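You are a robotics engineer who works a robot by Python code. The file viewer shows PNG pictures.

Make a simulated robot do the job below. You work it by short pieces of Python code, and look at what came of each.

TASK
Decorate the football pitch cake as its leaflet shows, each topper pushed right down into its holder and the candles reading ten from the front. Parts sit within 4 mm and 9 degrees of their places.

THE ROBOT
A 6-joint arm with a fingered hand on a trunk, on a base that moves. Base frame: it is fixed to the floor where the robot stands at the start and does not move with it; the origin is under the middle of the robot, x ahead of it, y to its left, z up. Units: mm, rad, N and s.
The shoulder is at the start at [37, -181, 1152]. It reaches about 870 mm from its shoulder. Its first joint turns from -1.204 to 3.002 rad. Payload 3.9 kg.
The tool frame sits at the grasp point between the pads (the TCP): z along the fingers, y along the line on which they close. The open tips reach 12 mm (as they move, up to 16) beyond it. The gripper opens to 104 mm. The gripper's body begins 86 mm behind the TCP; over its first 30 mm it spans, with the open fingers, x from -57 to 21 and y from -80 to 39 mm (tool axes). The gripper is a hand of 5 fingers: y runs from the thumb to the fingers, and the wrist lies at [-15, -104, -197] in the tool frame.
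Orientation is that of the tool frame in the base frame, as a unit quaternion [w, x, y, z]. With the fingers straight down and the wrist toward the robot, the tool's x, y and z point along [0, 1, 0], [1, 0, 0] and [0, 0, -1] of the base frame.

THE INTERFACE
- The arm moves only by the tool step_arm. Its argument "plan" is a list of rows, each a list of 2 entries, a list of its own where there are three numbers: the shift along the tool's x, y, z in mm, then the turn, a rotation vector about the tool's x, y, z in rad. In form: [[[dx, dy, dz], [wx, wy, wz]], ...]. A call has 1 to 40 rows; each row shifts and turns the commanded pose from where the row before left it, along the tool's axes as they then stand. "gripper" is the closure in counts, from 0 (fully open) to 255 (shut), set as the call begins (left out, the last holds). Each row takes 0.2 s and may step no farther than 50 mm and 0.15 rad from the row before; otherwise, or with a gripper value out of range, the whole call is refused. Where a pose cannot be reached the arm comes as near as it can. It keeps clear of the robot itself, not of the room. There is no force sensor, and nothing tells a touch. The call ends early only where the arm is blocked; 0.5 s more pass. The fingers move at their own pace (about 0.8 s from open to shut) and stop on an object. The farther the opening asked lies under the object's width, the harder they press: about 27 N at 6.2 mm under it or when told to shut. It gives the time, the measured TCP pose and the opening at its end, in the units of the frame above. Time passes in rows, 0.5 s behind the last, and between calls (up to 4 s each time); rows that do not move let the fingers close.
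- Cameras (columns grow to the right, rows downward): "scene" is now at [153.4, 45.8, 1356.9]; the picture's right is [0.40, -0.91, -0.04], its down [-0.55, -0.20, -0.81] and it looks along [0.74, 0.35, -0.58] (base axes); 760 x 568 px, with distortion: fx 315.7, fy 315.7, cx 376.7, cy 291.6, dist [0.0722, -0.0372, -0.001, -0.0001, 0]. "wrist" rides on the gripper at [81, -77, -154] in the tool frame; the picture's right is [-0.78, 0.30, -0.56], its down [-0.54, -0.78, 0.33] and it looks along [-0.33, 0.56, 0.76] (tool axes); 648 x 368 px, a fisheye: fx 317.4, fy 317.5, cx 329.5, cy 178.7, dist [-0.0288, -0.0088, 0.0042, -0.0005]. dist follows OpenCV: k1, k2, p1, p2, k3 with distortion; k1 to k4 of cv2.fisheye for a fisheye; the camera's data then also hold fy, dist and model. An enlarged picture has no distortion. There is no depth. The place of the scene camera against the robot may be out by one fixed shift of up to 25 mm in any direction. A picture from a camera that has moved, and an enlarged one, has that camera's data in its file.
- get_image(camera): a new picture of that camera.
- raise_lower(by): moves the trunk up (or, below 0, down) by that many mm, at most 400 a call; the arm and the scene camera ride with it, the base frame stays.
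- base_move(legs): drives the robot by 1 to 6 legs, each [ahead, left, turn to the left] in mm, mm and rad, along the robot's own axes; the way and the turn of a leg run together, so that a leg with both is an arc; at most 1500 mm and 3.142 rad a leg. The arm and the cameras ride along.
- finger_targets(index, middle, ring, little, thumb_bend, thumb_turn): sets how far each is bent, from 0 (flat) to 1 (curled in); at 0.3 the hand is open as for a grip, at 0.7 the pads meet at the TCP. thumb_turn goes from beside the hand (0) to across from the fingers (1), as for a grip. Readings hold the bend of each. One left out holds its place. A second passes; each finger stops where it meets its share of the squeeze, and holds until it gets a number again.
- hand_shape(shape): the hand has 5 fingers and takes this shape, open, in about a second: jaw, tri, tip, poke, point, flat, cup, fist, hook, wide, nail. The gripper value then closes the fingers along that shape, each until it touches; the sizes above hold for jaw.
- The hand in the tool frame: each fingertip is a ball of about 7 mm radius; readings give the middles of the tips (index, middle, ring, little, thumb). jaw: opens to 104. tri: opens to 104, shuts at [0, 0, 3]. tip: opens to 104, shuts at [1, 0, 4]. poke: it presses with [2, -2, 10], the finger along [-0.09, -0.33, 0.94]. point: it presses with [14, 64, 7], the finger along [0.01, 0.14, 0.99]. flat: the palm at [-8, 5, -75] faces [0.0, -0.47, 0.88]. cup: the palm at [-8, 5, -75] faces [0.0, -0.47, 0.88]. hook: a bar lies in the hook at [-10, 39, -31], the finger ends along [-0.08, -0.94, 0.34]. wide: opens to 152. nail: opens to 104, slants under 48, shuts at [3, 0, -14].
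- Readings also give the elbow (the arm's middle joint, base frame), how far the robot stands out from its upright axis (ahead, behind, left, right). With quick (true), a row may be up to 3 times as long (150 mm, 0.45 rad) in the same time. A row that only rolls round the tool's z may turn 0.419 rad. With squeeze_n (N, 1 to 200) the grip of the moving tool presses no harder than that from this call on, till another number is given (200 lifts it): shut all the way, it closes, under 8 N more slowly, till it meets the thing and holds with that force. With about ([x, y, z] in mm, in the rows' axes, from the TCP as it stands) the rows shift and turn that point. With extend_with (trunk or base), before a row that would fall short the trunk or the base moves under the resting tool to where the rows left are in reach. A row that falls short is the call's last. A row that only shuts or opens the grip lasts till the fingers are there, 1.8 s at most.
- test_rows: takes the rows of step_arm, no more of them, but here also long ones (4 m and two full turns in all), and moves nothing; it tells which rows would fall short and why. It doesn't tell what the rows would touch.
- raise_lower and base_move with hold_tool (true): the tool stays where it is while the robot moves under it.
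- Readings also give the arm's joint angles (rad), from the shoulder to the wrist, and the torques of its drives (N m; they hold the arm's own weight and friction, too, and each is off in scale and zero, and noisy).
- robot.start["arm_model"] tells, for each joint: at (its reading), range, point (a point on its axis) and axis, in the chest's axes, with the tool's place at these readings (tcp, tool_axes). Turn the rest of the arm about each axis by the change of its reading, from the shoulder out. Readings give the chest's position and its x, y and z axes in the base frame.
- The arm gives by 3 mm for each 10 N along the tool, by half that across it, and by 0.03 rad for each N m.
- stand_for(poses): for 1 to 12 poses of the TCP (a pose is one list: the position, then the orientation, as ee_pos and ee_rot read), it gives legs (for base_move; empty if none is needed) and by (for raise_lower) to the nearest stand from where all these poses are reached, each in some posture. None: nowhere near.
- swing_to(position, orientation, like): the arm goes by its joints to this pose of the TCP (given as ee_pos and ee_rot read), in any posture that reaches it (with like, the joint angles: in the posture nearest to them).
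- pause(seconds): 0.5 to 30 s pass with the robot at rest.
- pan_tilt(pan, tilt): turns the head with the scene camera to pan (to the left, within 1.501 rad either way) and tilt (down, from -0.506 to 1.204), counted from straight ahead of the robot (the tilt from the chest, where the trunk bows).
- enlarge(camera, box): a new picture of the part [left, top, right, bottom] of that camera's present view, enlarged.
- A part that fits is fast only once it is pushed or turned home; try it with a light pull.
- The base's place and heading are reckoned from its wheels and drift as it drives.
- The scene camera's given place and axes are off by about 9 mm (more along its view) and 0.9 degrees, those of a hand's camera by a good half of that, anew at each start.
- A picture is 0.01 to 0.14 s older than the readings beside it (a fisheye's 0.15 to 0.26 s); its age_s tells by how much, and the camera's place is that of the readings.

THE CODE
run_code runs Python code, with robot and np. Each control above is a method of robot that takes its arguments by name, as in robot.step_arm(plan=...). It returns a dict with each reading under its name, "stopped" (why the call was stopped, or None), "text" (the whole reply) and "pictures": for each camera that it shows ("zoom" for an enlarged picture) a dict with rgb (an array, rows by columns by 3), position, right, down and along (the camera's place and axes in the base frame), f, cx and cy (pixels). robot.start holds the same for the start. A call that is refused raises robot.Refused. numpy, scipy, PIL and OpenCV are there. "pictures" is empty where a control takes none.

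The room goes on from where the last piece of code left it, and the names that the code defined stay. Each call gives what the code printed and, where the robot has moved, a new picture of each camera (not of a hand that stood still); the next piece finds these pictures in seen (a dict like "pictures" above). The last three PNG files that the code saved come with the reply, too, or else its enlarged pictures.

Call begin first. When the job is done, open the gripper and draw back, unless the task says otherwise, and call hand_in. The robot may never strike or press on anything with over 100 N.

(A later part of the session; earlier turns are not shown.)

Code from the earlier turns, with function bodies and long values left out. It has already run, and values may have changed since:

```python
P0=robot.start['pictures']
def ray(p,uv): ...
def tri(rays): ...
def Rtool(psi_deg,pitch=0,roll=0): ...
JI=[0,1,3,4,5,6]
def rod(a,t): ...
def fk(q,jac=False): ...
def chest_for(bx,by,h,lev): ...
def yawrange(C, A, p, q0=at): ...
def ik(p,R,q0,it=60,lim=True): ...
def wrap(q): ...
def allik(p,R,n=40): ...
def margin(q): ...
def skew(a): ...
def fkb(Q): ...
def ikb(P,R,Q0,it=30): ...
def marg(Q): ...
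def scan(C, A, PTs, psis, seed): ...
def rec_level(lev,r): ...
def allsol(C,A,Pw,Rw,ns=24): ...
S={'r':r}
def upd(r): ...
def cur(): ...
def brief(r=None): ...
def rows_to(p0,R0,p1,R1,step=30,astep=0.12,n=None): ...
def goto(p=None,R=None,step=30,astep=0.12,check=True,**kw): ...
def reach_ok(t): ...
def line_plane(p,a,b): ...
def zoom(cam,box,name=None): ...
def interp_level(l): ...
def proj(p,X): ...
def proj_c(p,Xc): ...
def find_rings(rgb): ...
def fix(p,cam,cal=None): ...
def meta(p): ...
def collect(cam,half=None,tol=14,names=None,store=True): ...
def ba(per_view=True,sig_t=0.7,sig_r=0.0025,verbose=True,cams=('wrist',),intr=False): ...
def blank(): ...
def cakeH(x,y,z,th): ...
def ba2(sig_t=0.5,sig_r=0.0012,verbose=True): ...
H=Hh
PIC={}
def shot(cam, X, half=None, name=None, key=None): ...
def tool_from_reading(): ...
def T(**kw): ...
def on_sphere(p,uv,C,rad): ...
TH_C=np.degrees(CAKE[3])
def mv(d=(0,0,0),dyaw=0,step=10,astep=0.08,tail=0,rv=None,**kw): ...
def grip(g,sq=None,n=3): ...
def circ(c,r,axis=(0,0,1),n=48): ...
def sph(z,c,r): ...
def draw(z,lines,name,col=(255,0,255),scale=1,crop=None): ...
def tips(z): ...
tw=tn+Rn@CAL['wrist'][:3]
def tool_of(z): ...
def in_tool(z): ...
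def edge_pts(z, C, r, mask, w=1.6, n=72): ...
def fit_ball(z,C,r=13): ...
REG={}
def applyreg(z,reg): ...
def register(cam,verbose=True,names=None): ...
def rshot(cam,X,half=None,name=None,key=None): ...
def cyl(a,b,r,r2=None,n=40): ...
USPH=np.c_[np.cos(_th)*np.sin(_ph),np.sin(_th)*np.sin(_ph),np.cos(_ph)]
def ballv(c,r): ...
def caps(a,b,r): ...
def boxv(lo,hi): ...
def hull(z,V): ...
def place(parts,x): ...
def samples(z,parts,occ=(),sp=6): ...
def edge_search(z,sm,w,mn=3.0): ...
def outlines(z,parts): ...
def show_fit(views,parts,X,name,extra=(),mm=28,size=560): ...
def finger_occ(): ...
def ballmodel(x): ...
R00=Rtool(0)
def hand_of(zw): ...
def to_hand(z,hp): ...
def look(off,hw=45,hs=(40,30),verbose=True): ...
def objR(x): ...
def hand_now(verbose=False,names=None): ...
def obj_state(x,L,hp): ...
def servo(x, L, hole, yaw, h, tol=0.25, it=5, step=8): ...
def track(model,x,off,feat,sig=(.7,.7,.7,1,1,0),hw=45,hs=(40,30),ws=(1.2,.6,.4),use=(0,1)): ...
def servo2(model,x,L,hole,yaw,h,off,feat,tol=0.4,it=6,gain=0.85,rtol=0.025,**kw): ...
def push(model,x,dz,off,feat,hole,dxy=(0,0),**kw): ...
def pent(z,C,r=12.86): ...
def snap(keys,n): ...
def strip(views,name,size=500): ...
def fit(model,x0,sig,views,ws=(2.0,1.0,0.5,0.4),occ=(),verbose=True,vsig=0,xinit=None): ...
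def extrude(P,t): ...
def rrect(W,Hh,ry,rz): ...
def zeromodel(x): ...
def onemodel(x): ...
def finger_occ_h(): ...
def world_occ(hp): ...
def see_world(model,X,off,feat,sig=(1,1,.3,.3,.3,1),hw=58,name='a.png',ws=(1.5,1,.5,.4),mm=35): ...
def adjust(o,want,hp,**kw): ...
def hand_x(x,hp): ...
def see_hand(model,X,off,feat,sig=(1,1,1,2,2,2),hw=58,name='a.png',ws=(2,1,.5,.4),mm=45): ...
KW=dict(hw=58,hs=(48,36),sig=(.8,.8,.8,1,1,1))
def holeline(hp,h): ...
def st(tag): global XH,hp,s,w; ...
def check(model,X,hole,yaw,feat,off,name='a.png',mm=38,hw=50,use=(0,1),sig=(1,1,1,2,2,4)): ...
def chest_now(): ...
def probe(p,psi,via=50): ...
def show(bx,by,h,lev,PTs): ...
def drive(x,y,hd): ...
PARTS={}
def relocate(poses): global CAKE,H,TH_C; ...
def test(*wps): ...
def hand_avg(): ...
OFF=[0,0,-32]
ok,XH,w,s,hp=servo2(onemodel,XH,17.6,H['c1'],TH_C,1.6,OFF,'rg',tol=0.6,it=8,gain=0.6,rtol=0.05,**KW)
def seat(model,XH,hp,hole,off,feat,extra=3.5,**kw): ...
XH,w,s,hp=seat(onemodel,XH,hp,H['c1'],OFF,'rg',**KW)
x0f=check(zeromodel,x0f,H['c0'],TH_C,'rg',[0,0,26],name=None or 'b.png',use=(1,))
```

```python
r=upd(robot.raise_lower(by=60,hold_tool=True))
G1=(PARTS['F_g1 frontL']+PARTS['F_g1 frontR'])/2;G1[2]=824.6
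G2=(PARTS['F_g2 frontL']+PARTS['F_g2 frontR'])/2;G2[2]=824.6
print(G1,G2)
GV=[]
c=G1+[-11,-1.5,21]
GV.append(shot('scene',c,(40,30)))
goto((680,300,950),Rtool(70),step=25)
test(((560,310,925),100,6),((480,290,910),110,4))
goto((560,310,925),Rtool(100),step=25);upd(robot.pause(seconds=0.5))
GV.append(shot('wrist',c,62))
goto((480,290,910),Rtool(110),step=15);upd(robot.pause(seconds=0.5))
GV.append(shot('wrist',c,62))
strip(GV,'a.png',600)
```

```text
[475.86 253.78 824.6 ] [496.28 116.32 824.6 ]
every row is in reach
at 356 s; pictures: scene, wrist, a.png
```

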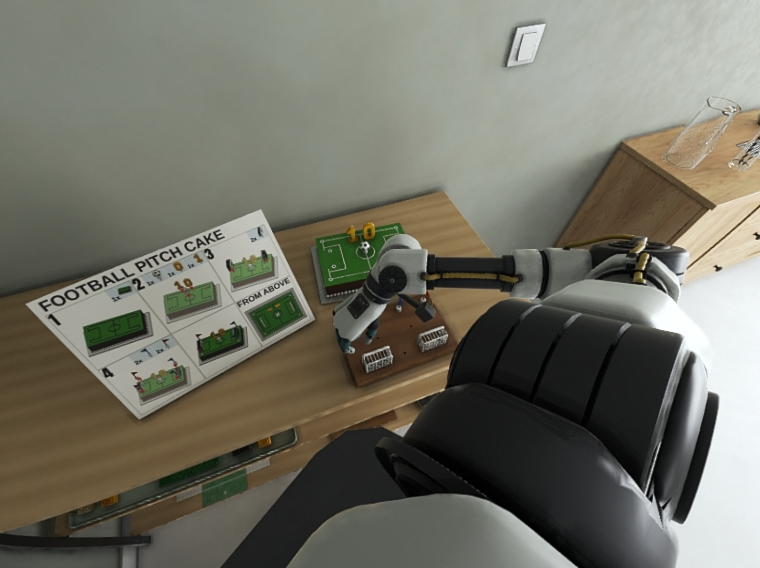

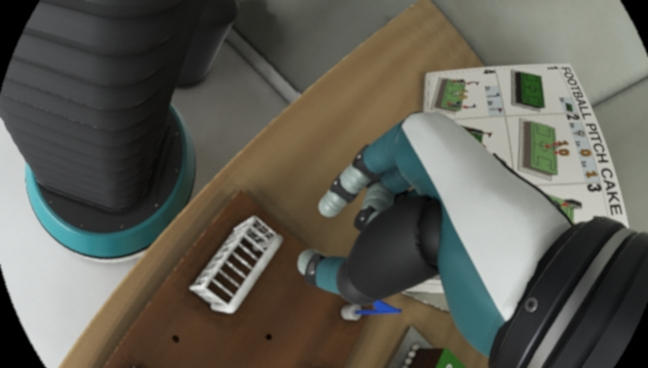

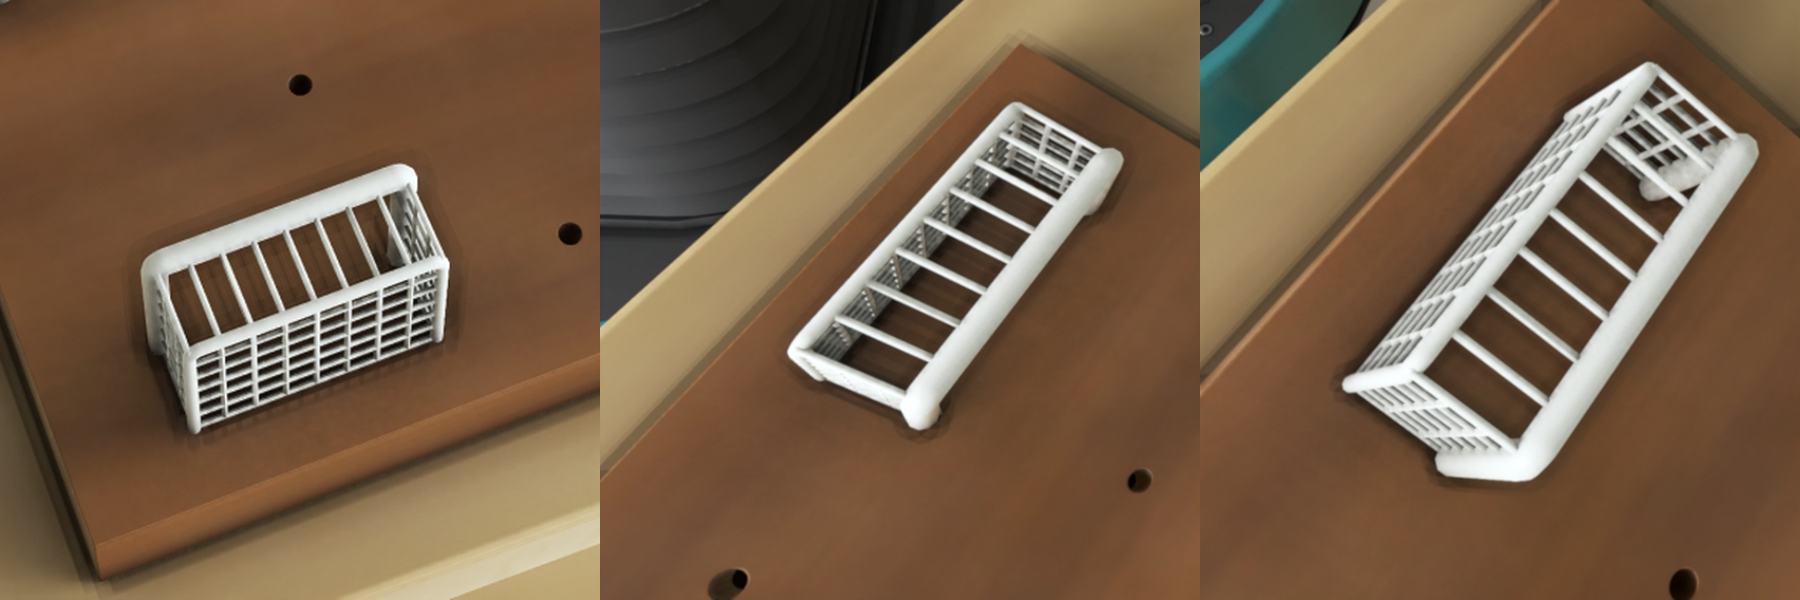

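```python
US2=USPH[::2]
def caps(a,b,r): return np.r_[np.array(a)+US2*r*1.006,np.array(b)+US2*r*1.006]
def goalmodel(x): # pose6, H, D, rf, rr, zf0, zr0, pinlen
    Hh,D,rf,rr,zf,zr,pl=x[6:13];P=[caps((0,-30,Hh),(0,30,Hh),rf),caps((-D,-30,Hh),(-D,30,Hh),rr)]
    for s in(-30,30):
        P+=[caps((0,s,zf),(0,s,Hh),rf),caps((-D,s,zr),(-D,s,Hh),rr)]
    if pl>1:
        for s in(-30,30):P.append(cyl((0,s,0),(0,s,-pl),2,n=24))
    return place(P,x)
gv=GV+[PIC['w3'],PIC['w4']]
for z in gv:z['feat']='white'
XG=fit(goalmodel,np.r_[G1,0,0,8.3,42,22,3,1.6,3,1.6,0],[1,1,.5,.3,.3,2,2,2,.5,.5,1.5,1.5,0],GV,vsig=0.5,ws=(1.5,1,.6,.4))
show_fit(S['shifted'],goalmodel(XG),c,'a.png',mm=48,size=600)
```

```text
fit [476.12 254.05 824.62  -0.09   0.02   8.33  44.56  21.95   2.97   1.48   1.83   1.55   0.  ] sd [0.18 0.18 0.45 0.06 0.05 0.03 0.48 0.02 0.01 0.01 0.53 0.52 0.  ] n [450, 380, 403] inl 0.96 [-0.03  1.26 -0.5  -0.5   0.73  0.34]
at 356 s; pictures: a.png
```

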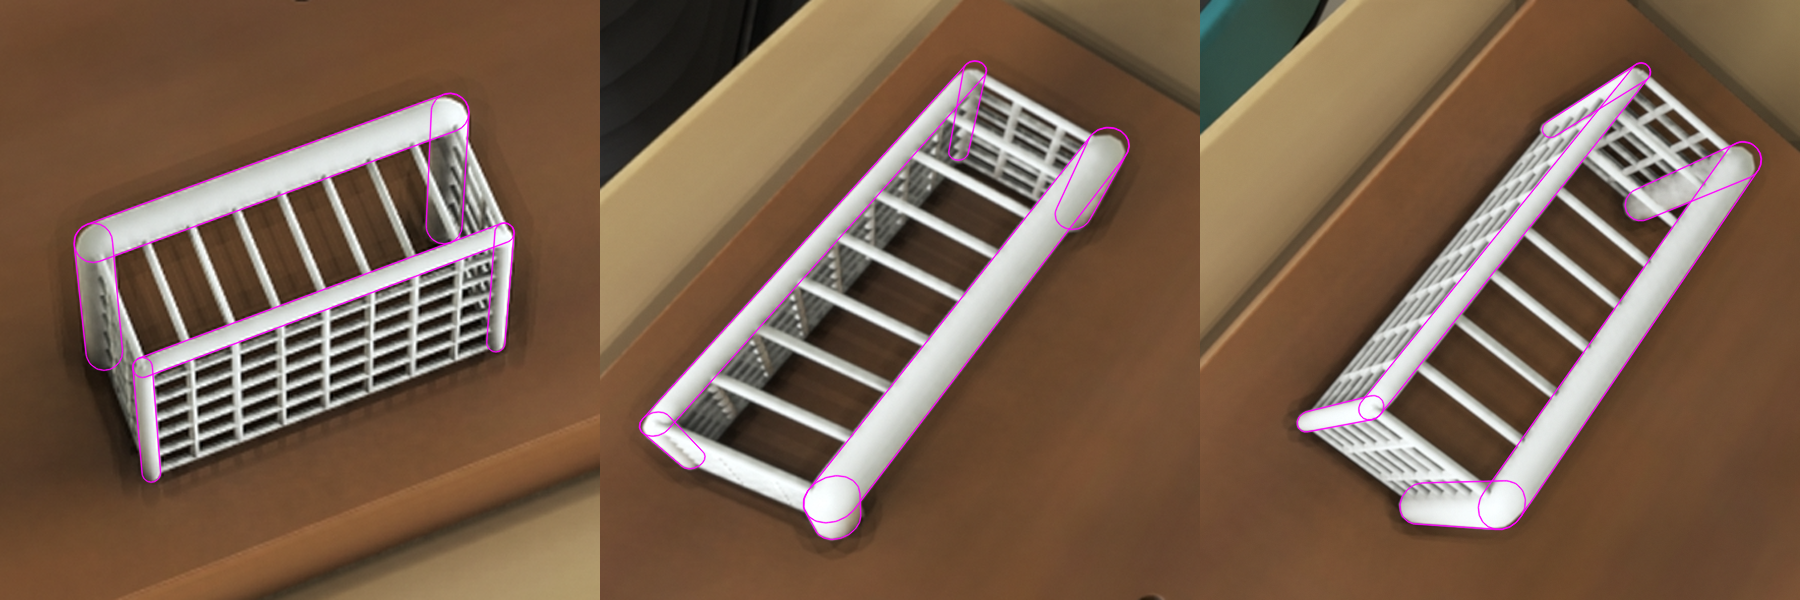

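```python
def goalmodel(x): # pose6, H, D, rf, rr, cf, cr, pinlen
    Hh,D,rf,rr,cf,cr,pl=x[6:13];P=[caps((0,-30+cf,Hh),(0,30-cf,Hh),rf),caps((-D,-30+cr,Hh),(-D,30-cr,Hh),rr)]
    for s in(-1,1):
        for X_,r_,c_ in((0,rf,cf),(-D,rr,cr)):
            P.append(np.r_[circ((X_,30*s,0),r_,n=24),np.array([X_,30*s,Hh-c_])+US2*r_])
            P.append(np.concatenate([np.array([X_,s*(30-c_+c_*np.sin(a)),Hh-c_+c_*np.cos(a)])+US2*r_*1.006 for a in(0,.52,1.05,1.571)]))
    if pl>1:
        for s in(-30,30):P.append(cyl((0,s,0),(0,s,-pl),2,n=24))
    return place(P,x)
XG=fit(goalmodel,np.r_[G1,0,0,8.3,42.5,22,3,1.5,3,2,0],[1,1,.5,.3,.3,2,2,1,.3,.3,2,2,0],gv,vsig=0.7,ws=(1.5,1,.6,.4))
show_fit(S['shifted'][:3],goalmodel(XG),c,'a.png',mm=48,size=600)
```

```text
fit [475.71 254.38 825.78  -0.03   0.12   8.36  43.11  21.96   3.     1.52   3.19   2.03   0.  ] sd [0.12 0.13 0.21 0.05 0.04 0.02 0.14 0.02 0.01 0.01 0.27 2.   0.  ] n [424, 355, 374, 241, 148] inl 0.95 [ 0.15  0.76 -0.44 -0.08  0.84  0.8  -1.16  0.79  0.56 -0.22]
at 356 s; pictures: a.png
```

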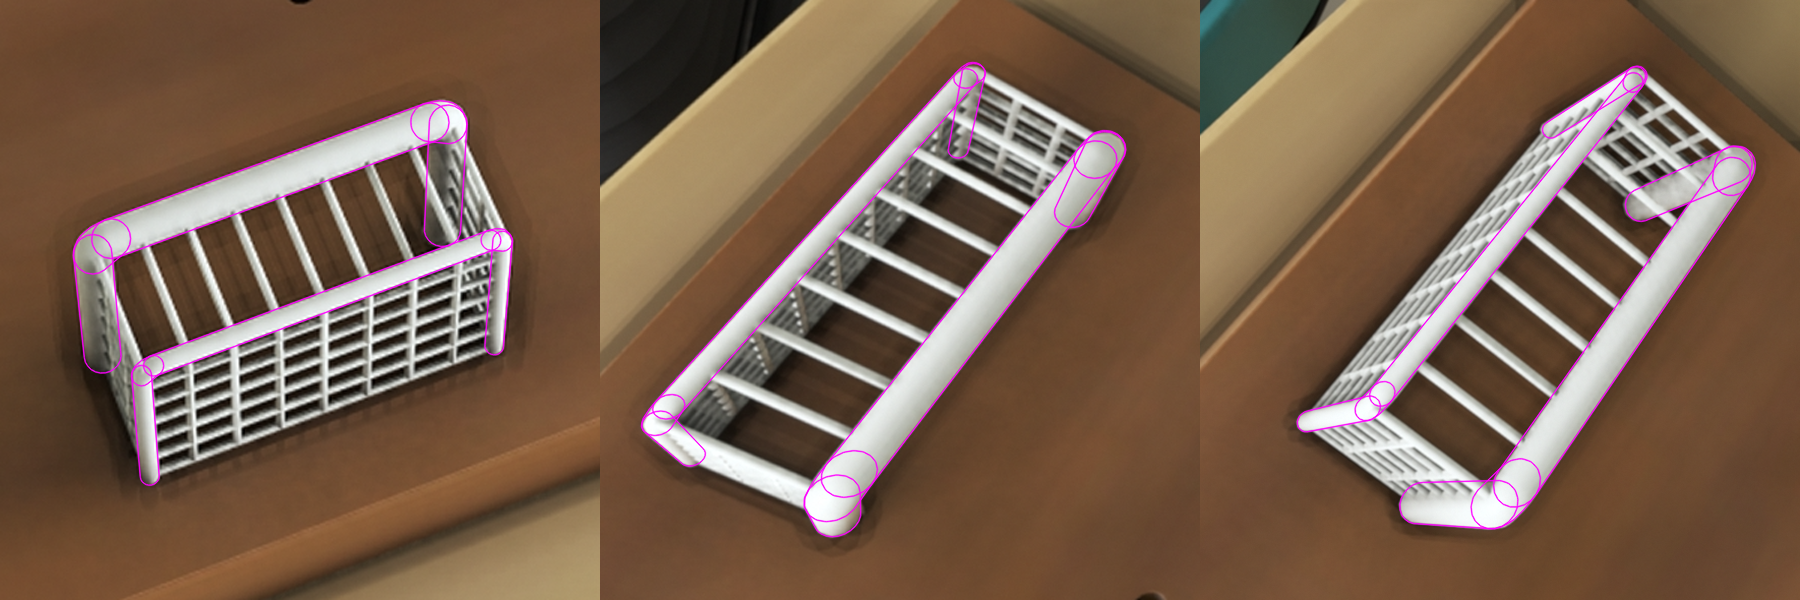

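```python
z0=dict(meta(P0['scene']));z0.pop('dist');z0.update(f=1243.2,fy=1243.2,cx=857.6,cy=319.2);z0=fix(z0,'scene')
zl=fix(zoom('scene',[215,190,335,340],'a.png'),'scene')
print(proj(zl,PARTS['leafTR']),proj(zl,PARTS['leafBR']))
```

```text
[[334.31  85.33]] [[514.66 485.9 ]]
at 356 s; pictures: a.png
```

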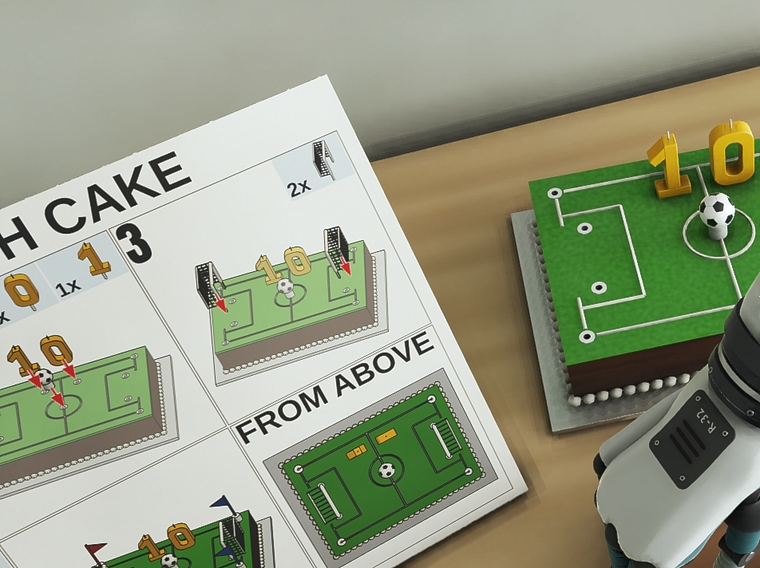

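```python
TR,e=tri([ray(z0,(691,41)),ray(zl,(326,74))]);print(TR,e)
BR,e=tri([ray(z0,(708,517)),ray(zl,(528,490))]);print(BR,e)
PARTS['leafTR']=TR;PARTS['leafBR']=BR
def seg_d(p,a,b):
    t=np.clip((p-a)@(b-a)/((b-a)@(b-a)),0,1);return np.linalg.norm(p-a-t*(b-a))
gL=(H['gLF']+H['gLB'])/2;gR=(H['gRF']+H['gRB'])/2
for dz in(0,20,40,70):
    p=gL+[0,9,35.5+dz];print(dz,p+Rtool(1.6)@tw,seg_d(p+Rtool(1.6)@tw,TR,BR))
XG[2]=825.3
grip(55,n=5)
Rg=Rtool(98.4);Gg=Rg@R00.T
wantG=np.array([0,-9,-35.5])
test((XG[:3]-Gg@wantG+[0,0,40],Rg,4),(XG[:3]-Gg@wantG,Rg,4),(XG[:3]-Gg@wantG+[0,0,50],Rg,4),((560,310,950),98,4),((680,300,960),30,8))
goto(XG[:3]-Gg@wantG+[0,0,45],Rg,step=15)
goto(XG[:3]-Gg@wantG+[0,0,24],Rg,step=8);brief();print(S['r']['fingertips'])
x,hp,o=see_world(goalmodel,XG,[-11,-1.5,24],'white',hw=72,mm=58)
```

```text
[ 768.    439.57 1064.75] [0.12374896141070388, 0.1237489614108557]
[626.71 382.4  807.97] [0.1263330383785386, 0.12633303837843665]
0 [ 701.42  395.02 1046.19] 60.22017521614995
20 [ 701.42  395.02 1066.19] 70.10097050880361
40 [ 701.42  395.02 1086.19] 80.06402476533297
70 [ 701.42  395.02 1116.19] 95.19905327915119
grip 82.7 [[0.4, 46.7, 4.1], [-8.6, -4.4, -47.0], [-25.2, -7.0, -55.8], [-36.0, -8.3, -62.6], [-0.8, -49.2, 2.3]] None
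would fall short: row 3, 4, 12 (row 3: the arm can't take that pose from this posture; short by 7.0 mm and 0.035 rad; another posture of the arm reaches the last pose; with extend_with the robot looks for a place from which the rows are in reach)
Traceback (most recent call last):
  File "code82", line 14, in <module>
    goto(XG[:3]-Gg@wantG+[0,0,45],Rg,step=15)
    ~~~~^^^^^^^^^^^^^^^^^^^^^^^^^^^^^^^^^^^^^
  File "code16", line 14, in goto
    if not reach_ok(t): raise RuntimeError('test_rows: '+t['text'])
                        ^^^^^^^^^^^^^^^^^^^^^^^^^^^^^^^^^^^^^^^^^^^
RuntimeError: test_rows: would fall short: row 2, 3 (row 2: the arm can't take that pose from this posture; short by 6.0 mm and 0.035 rad; no clear posture reaches the last pose from here; it does with the base -71.0 mm ahead and 71.0 to the left; it does with the tool turned by [-0.262, -0.035, 0.0] rad about the base axes; with extend_with the robot looks for a place from which the rows are in reach)
fingertips at the last pose, as now bent (base frame): [[460.0, 299.0, 903.0], [476.0, 250.0, 954.0], [493.0, 250.0, 963.0], [504.0, 251.0, 969.0], [474.0, 205.0, 905.0]]
at 358 s; pictures: scene, wrist
```

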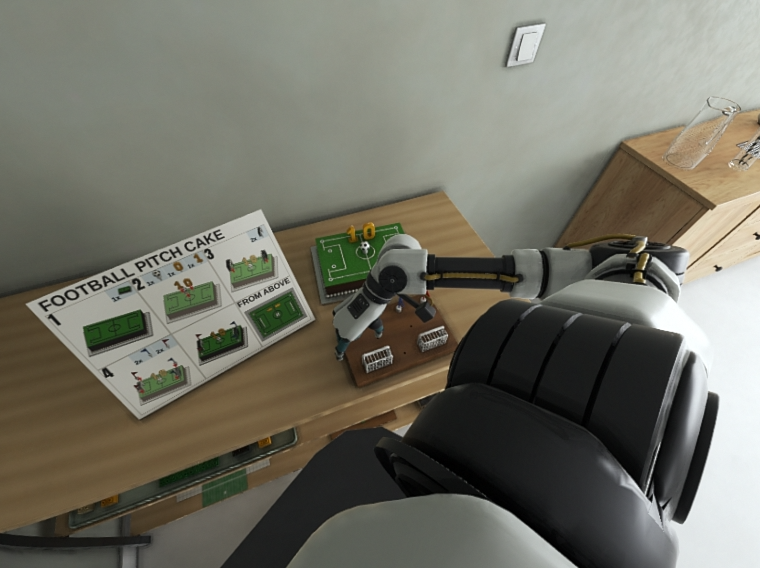

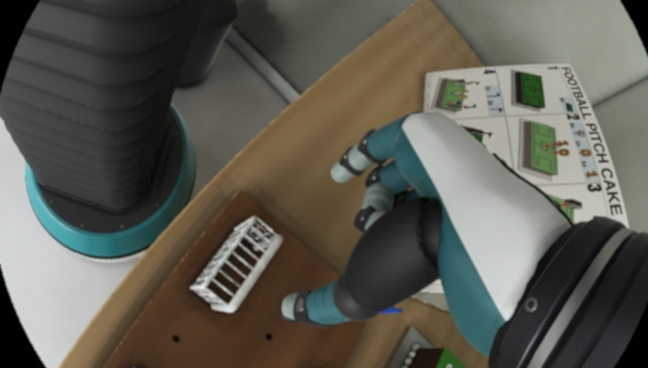

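```python
def joints_at(st,lev,p,psi,seedpsi=None):
    C,A=chest_for(*st,lev);q=np.array([0.1,0.3,0,1.8,0,-1.2,0.])
    for s_ in np.linspace(st[2],psi,6):q,e=ik(A.T@(np.array(p,float)-C),A.T@Rtool(s_),q)
    return '%s e%.0f s%.0f'%(q[JI],e,np.linalg.svd(fk(q,True)[2],compute_uv=False)[-1])
g1p=XG[:3]-Gg@wantG;g2p=G2+[-9,-1.3,36]
for st in[(89,356,30),(89,356,26)]:
    print(st)
    for n,p,psi,lev in[('g1',g1p,98.4,190),('g1+60',g1p+[0,0,60],98.4,190),('g2',g2p,-81.6,190),('g2+60',g2p+[0,0,60],-81.6,190),('gL',gL+[0,9,36],1.6,130),('gL+60',gL+[0,9,96],1.6,130),('gR',gR+[0,-9,36],1.6,130),('gR+60',gR+[0,-9,96],1.6,130)]:
        print('  ',n,joints_at(st,lev,p,psi))
```

```text
(89, 356, 30)
   g1 [-0.44  0.8   2.1   1.23 -1.11 -0.96] e0 s59
   g1+60 [-0.56  1.18  2.26  1.36 -0.84 -0.76] e0 s29
   g2 [-1.15  2.34  2.23  0.86 -1.09  3.  ] e147 s67
   g2+60 [-1.15  2.12  2.35  0.88 -1.25  3.  ] e86 s52
   gL [ 0.49  0.25  1.39 -0.05 -1.28  0.45] e0 s105
   gL+60 [ 0.55  0.27  1.5  -0.02 -1.44  0.42] e0 s103
   gR [ 0.19  0.81  1.46  0.52 -1.07  0.47] e0 s74
   gR+60 [ 0.19  0.92  1.58  0.61 -1.18  0.54] e0 s60
(89, 356, 26)
   g1 [-0.31  0.65  2.07  1.16 -1.3  -1.02] e0 s67
   g1+60 [-0.35  0.88  2.22  1.28 -1.2  -0.84] e0 s47
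   g2 [-0.25  0.21  1.91 -0.42 -1.86  1.83] e0 s84
   g2+60 [-1.15  2.31  2.33  0.94 -1.14  3.  ] e93 s60
   gL [ 0.55  0.15  1.31 -0.11 -1.25  0.39] e0 s105
   gL+60 [ 0.61  0.16  1.42 -0.09 -1.41  0.36] e0 s107
   gR [ 0.33  0.67  1.39  0.44 -1.13  0.34] e0 s84
   gR+60 [ 0.36  0.75  1.51  0.49 -1.27  0.38] e0 s75
at 358 s; pictures: none, as the robot has not moved
```

```python
h=S['r']['robot x, y, heading'][2]
r=upd(robot.base_move(legs=[[0,0,float(np.radians(27)-h)]],hold_tool=True));print(r['robot x, y, heading'],r['stopped']);brief()
upd(robot.pan_tilt(pan=-0.72,tilt=0.95))
test((XG[:3]-Gg@wantG+[0,0,45],Rg,4),(XG[:3]-Gg@wantG,Rg,4),(XG[:3]-Gg@wantG+[0,0,60],Rg,4),((560,290,965),98,4),((680,290,965),30,8))
goto(XG[:3]-Gg@wantG+[0,0,45],Rg,step=15);upd(robot.pause(seconds=0.5))
x,hp,o=see_world(goalmodel,XG,[-11,-1.5,24],'white',hw=72,mm=58,sig=(2,2,.5,.3,.3,1),ws=(3,2,1,.5,.4))
```

```text
[88.8, 351.3, 0.47] None
t 359.6 pos [482.3, 290.4, 910.3] psi 110.3 z [  -0.7    0.3 -100. ] open 82.7 q [-0.098, 0.553, 0.0, 2.091, 1.18, -1.62, -1.051] stop None
every row is in reach
world [475.84 254.12 824.66  -0.1   -0.04   8.22] inl 0.97 in hand [ -0.61 -10.61 -79.18] yaw -90.3 tilt [ 0.07 -0.05]
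at 363 s; pictures: scene, wrist, a.png
```

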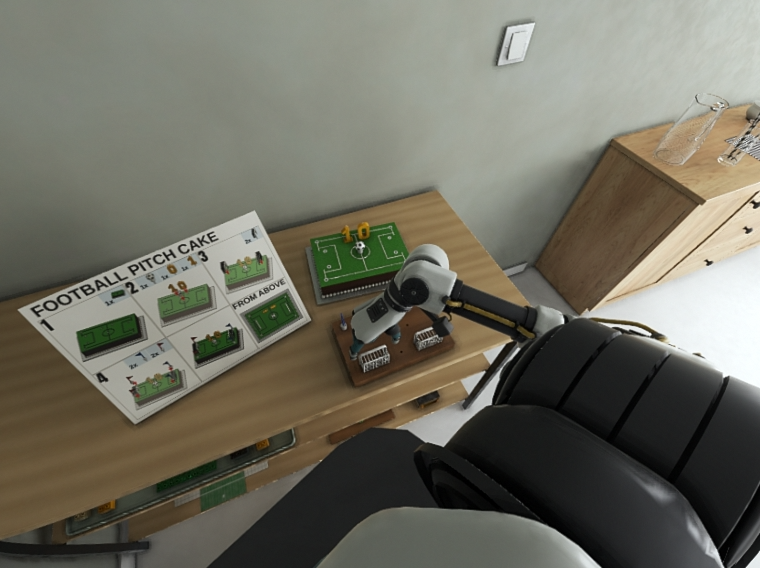

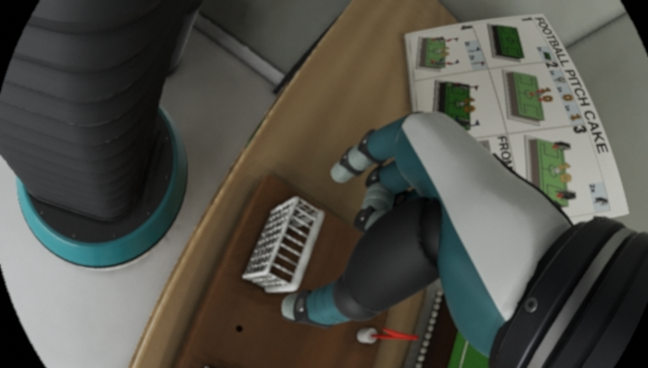

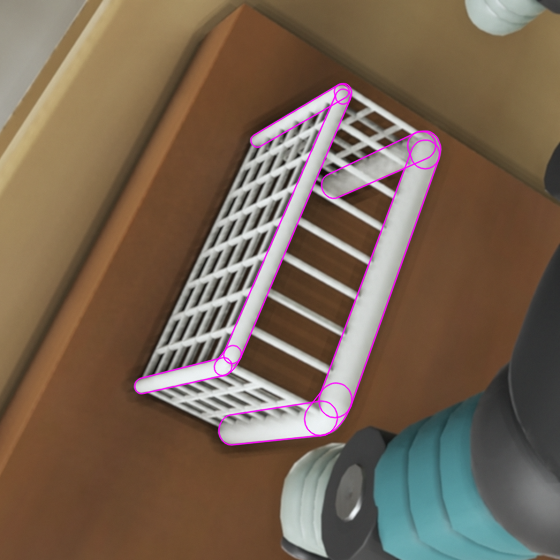

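```python
wantG=np.array([-0.8,-9.5,-36.5])
adjust(o,wantG-[0,0,12],hp,step=5,tail=1)
x,hp,o=see_world(goalmodel,x,[-11,-1.5,24],'white',hw=72,name=None)
adjust(o,wantG,hp,step=3,tail=1)
x,hp,o=see_world(goalmodel,x,[-11,-1.5,24],'white',hw=80,name='a.png',mm=62)
grip(255,7,n=7)
x,hp,o=see_world(goalmodel,x,[-11,-1.5,24],'white',hw=80,name='b.png',mm=62,sig=(1,1,.5,1,1,2));print(S['r']['fingertips'],S['r']['opening'])
z=shot('scene',x[:3]+[-11,0,24],(40,30),'c.png')
```

```text
world [475.43 254.89 824.5   -0.07   0.05   8.2 ] inl 0.98 in hand [ -1.03  -9.23 -48.73] yaw -90.3 tilt [ 0.09 -0.08]
world [475.96 253.38 824.27  -0.03   0.03   8.23] inl 0.96 in hand [ -0.96  -8.78 -37.09] yaw -90.3 tilt [ 0.09 -0.05]
grip 62.7 [[0.6, 38.8, 3.9], [-9.4, -3.3, -58.5], [-24.6, -5.0, -65.1], [-36.5, -6.6, -70.3], [-0.2, -37.8, 2.8]] None
world [476.19 254.27 824.56  -0.15  -0.54   8.37] inl 0.99 in hand [ -0.11  -9.17 -36.79] yaw -90.2 tilt [0.29 0.51]
[[0.6, 38.8, 3.9], [-9.4, -3.3, -58.5], [-24.7, -4.6, -65.3], [-36.8, -5.4, -71.0], [-0.2, -37.8, 2.8]] 62.7
at 370 s; pictures: scene, wrist, a.png, b.png, c.png
```

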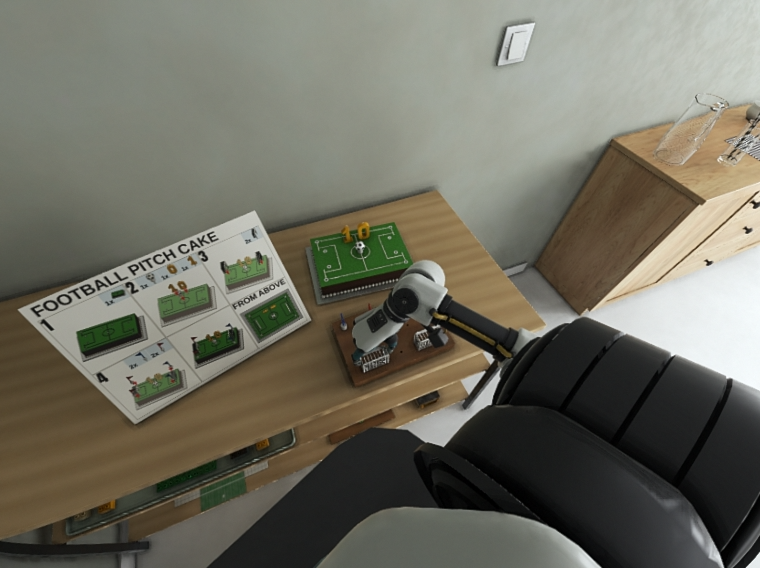

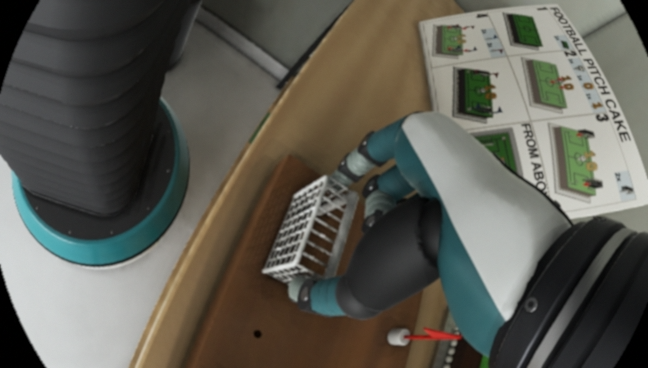

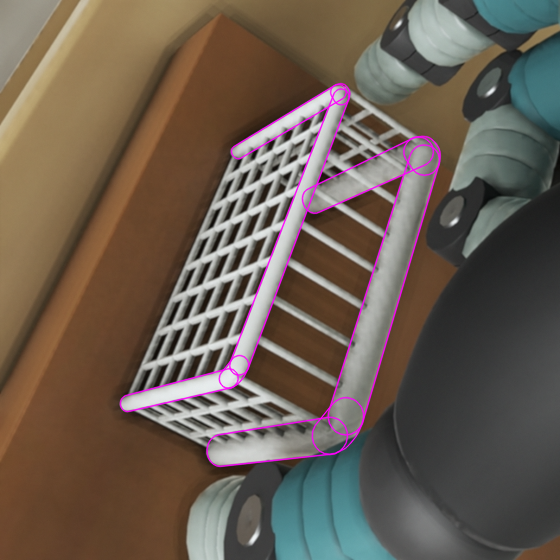

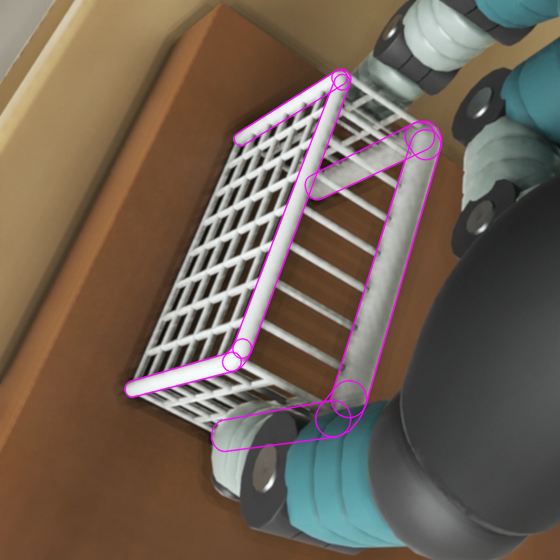

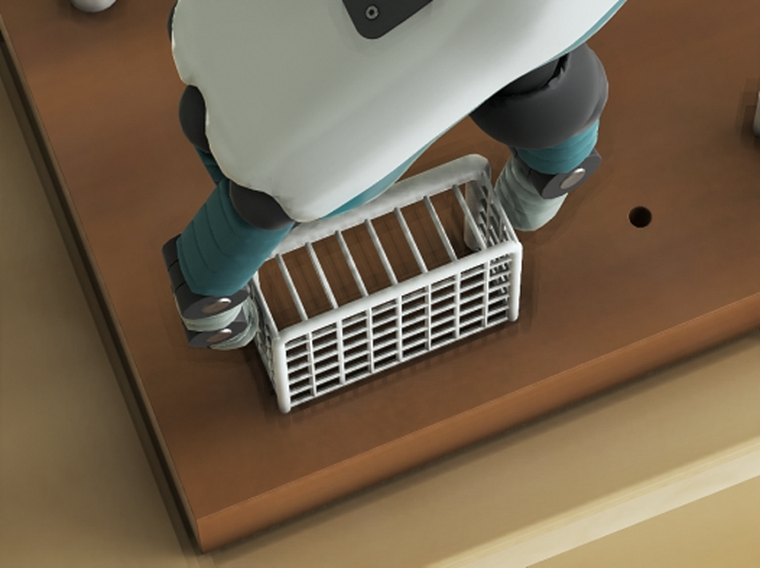

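```python
grip(255,11,n=3)
XH=hand_x(x,hp);XH[12]=17
mv([0,0,26],step=3,tail=1)
OFFG=[0,0,-26]
XH=see_hand(goalmodel,XH,OFFG,'white',hw=80,mm=62)
p,R=cur();z=shot('scene',p+[0,0,-30],(40,30),'c.png')
```

```text
grip 61.2 [[0.3, 38.3, 4.3], [-9.4, -3.3, -58.5], [-24.7, -4.6, -65.3], [-36.8, -5.4, -71.0], [-0.2, -37.8, 2.8]] None
hand [ -0.    -9.13 -36.85  -0.47   0.02 -90.04] inl 0.98
at 374 s; pictures: scene, wrist, a.png, c.png
```

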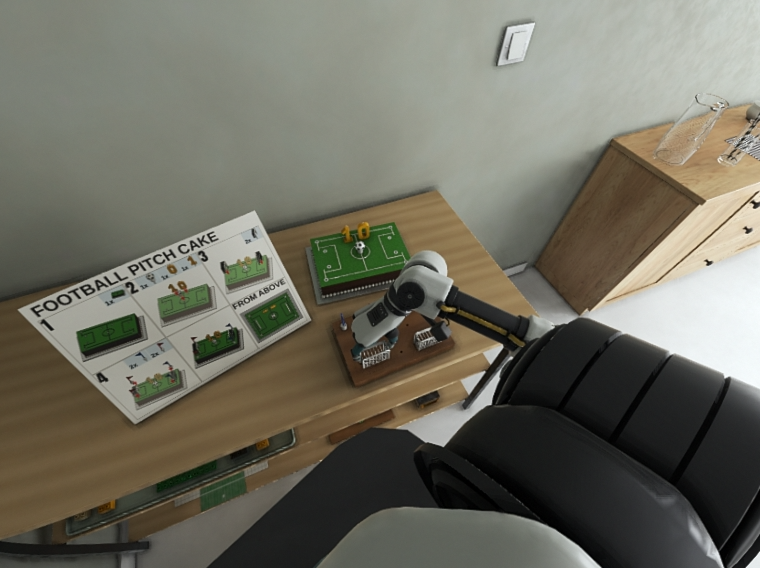

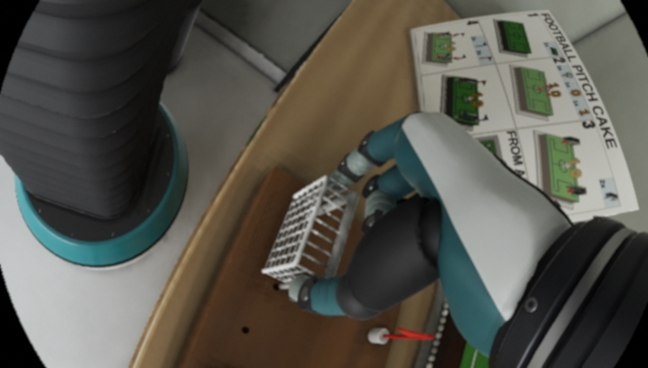

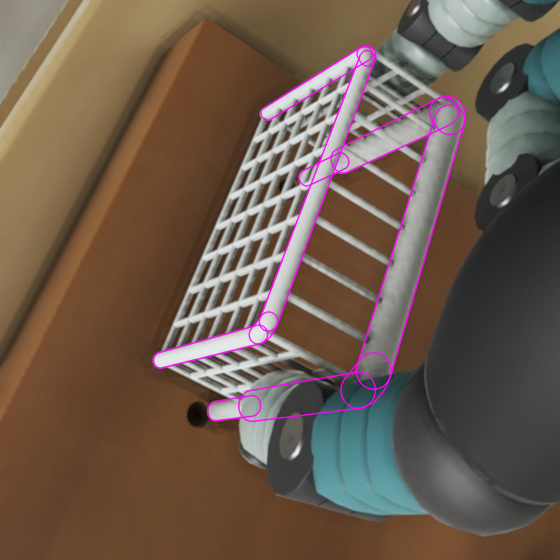

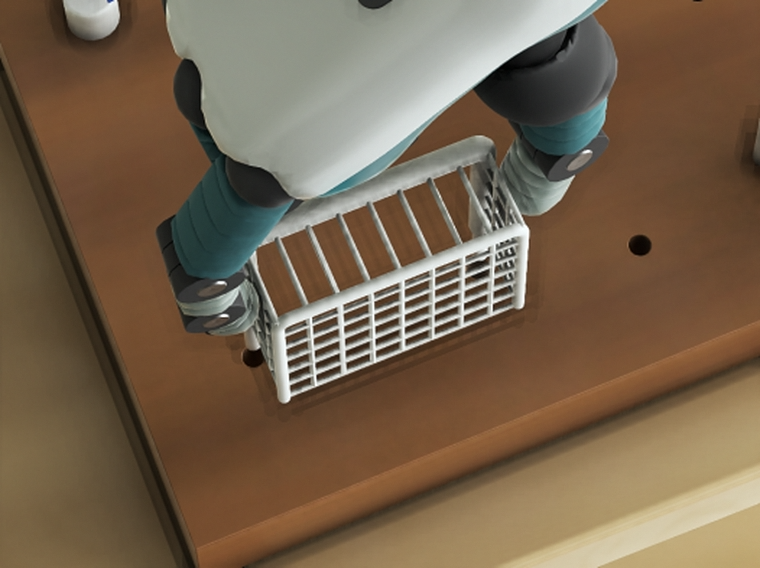

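```python
mv([0,0,32],step=10)
goto((505,280,960),Rtool(98),step=15);goto((570,290,968),Rtool(90),step=20,astep=0.1);goto((690,285,965),Rtool(35),step=20,astep=0.1)
r=upd(robot.raise_lower(by=-60,hold_tool=True));brief()
goto((750,295,960),Rtool(5),step=15,astep=0.1)
goto(gL+[0,9,72],Rtool(1.6),step=10);brief()
KG=dict(hw=80,hs=(52,39),sig=(.8,.8,.8,1,1,1))
XH=see_hand(goalmodel,XH,OFFG,'white',hw=80,name=None)
XH,w,s,hp=track(goalmodel,XH,OFFG,'white',**KG);print(XH[:6],S['inl'],S['sd'][:6],REG)
show_fit([w,s],goalmodel(XH),OFFG,'a.png',mm=62,size=700,extra=[holeline(hp,H['gLF']),holeline(hp,H['gLB'])])
```

```text
t 382.4 pos [691.4, 284.6, 966.0] psi 35.0 z [   0.6   -0.1 -100. ] open 61.0 q [0.312, 0.468, 0.0, 1.918, 0.515, -1.525, 0.035] stop None
t 386.3 pos [784.1, 317.9, 926.8] psi 1.1 z [  -0.6   -0.6 -100. ] open 61.0 q [0.593, 0.162, 0.0, 1.367, -0.108, -1.358, 0.391] stop None
hand [ -0.    -9.28 -36.82  -0.5    0.11 -90.04] inl 0.97
[ -0.    -9.28 -36.83  -0.5    0.1  -90.04] 0.9730392156862745 [0.05 0.05 0.08 0.04 0.05 0.03] {'wrist': array([-0.07,  0.57,  1.03,  0.  ,  0.  ,  0.  ]), 'scene': array([-0.05, -0.11,  0.1 , -0.  , -0.  ,  0.  ])}
at 387 s; pictures: scene, wrist, a.png
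```

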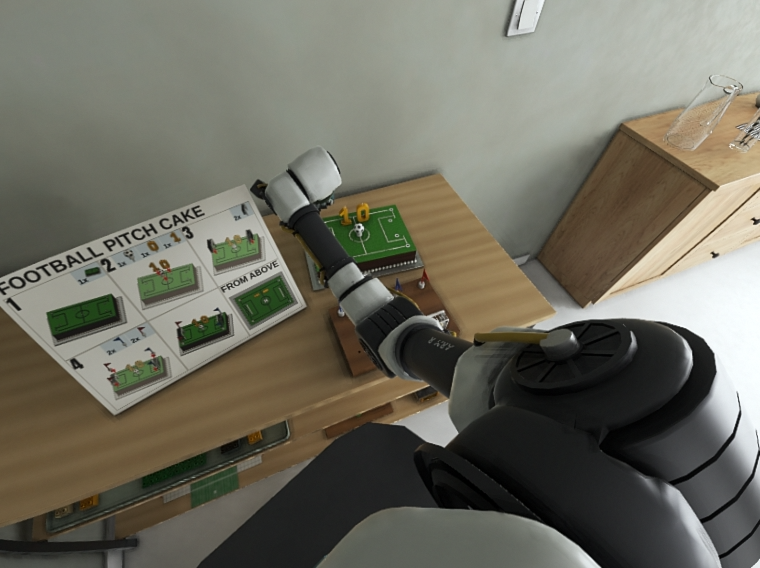

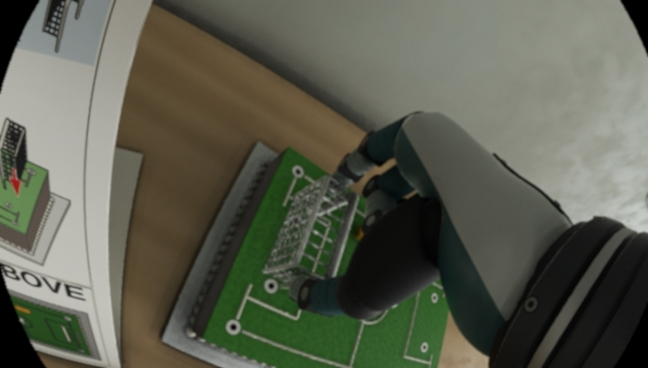

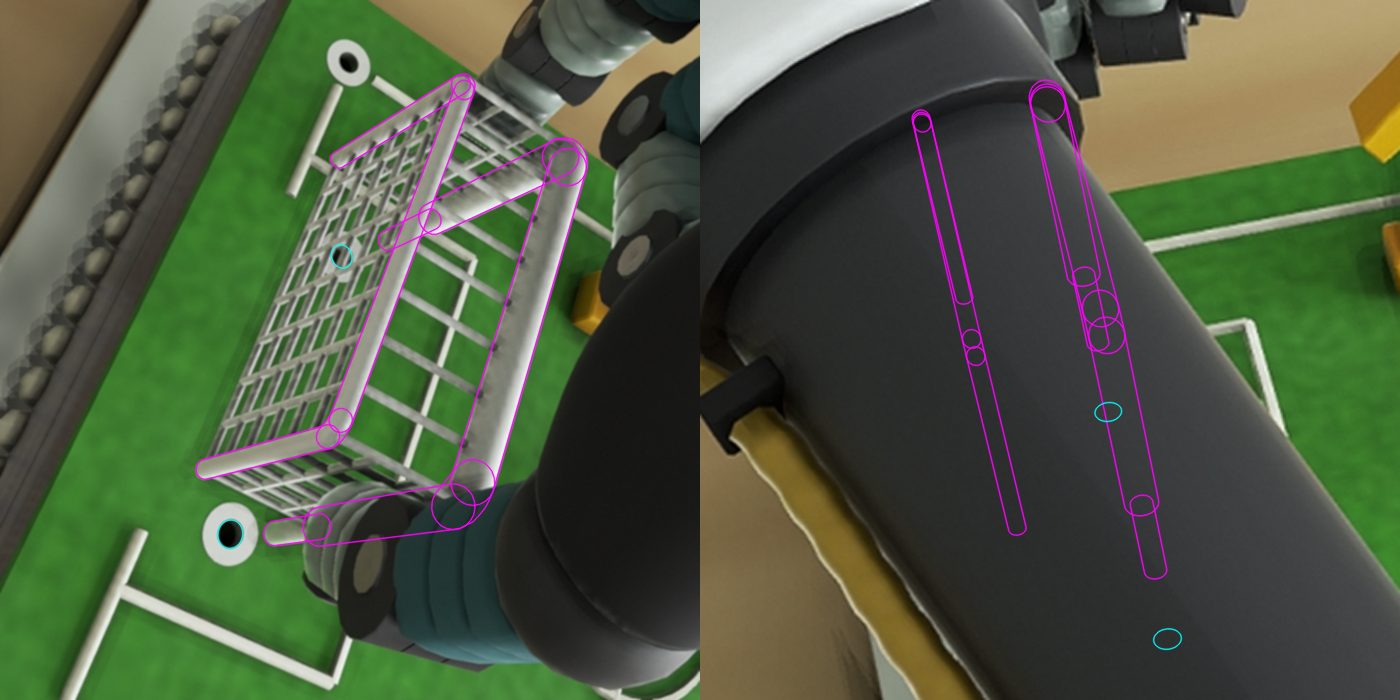

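```python
KG['use']=(0,)
ok,XH,w,s,hp=servo2(goalmodel,XH,17.6,gL,TH_C-90,6,OFFG,'white',tol=1.2,it=2,rtol=0.012,**KG)
ok,XH,w,s,hp=servo2(goalmodel,XH,17.6,gL,TH_C-90,1.8,OFFG,'white',tol=0.5,it=8,gain=0.6,rtol=0.014,**KG)
hl=[holeline(hp,H['gLF']),holeline(hp,H['gLB'])]
show_fit([w],goalmodel(XH),[0,-5,-42],'a.png',mm=45,size=800,extra=hl);print(S['r']['elbow'])
if ok:
    z0_=hp[0][2];mv([0,0,-6],step=1.5,tail=1);XH[12]=12
    XH,w,s,hp=track(goalmodel,XH,OFFG,'white',**KG);o,Ro,tip=obj_state(XH,17.6,hp);print('hand dz',hp[0][2]-z0_,'x',XH[:6],'tip',tip-gL,'axis',Ro[:,2]*57.3)
    show_fit([w],goalmodel(XH),[0,-5,-42],'b.png',mm=45,size=800,extra=[holeline(hp,H['gLF']),holeline(hp,H['gLB'])])
```

```text
tip err [  0.82   0.34 -11.98] rot err [ 0.79 -0.36  0.37] x [  0.    -9.28 -36.82  -0.5    0.1  -90.04]
 tip err [ 0.06 -0.72 -0.28] rot err [-0.1   0.14 -0.17] x [  0.02  -9.27 -36.9   -0.49   0.15 -90.04]
 tip err [ 0.14 -0.58 -4.34] rot err [-0.09  0.12 -0.15] x [  0.03  -9.28 -36.92  -0.49   0.15 -90.05]
 tip err [-0.84 -0.17 -0.46] rot err [-0.07  0.13 -0.16] x [ -0.05  -9.28 -36.73  -0.5    0.15 -90.05]
 tip err [-0.23 -0.27  0.77] rot err [-0.11  0.15 -0.16] x [  0.01  -9.28 -36.86  -0.48   0.13 -90.04]
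[385.6, 236.0, 1024.5]
hand dz -5.669677934129595 x [ -0.08  -9.17 -36.85  -0.39   0.2  -90.08] tip [ 0.23  0.16 -4.63] axis [-0.13 -0.18 57.3 ]
at 394 s; pictures: scene, wrist, a.png, b.png
```

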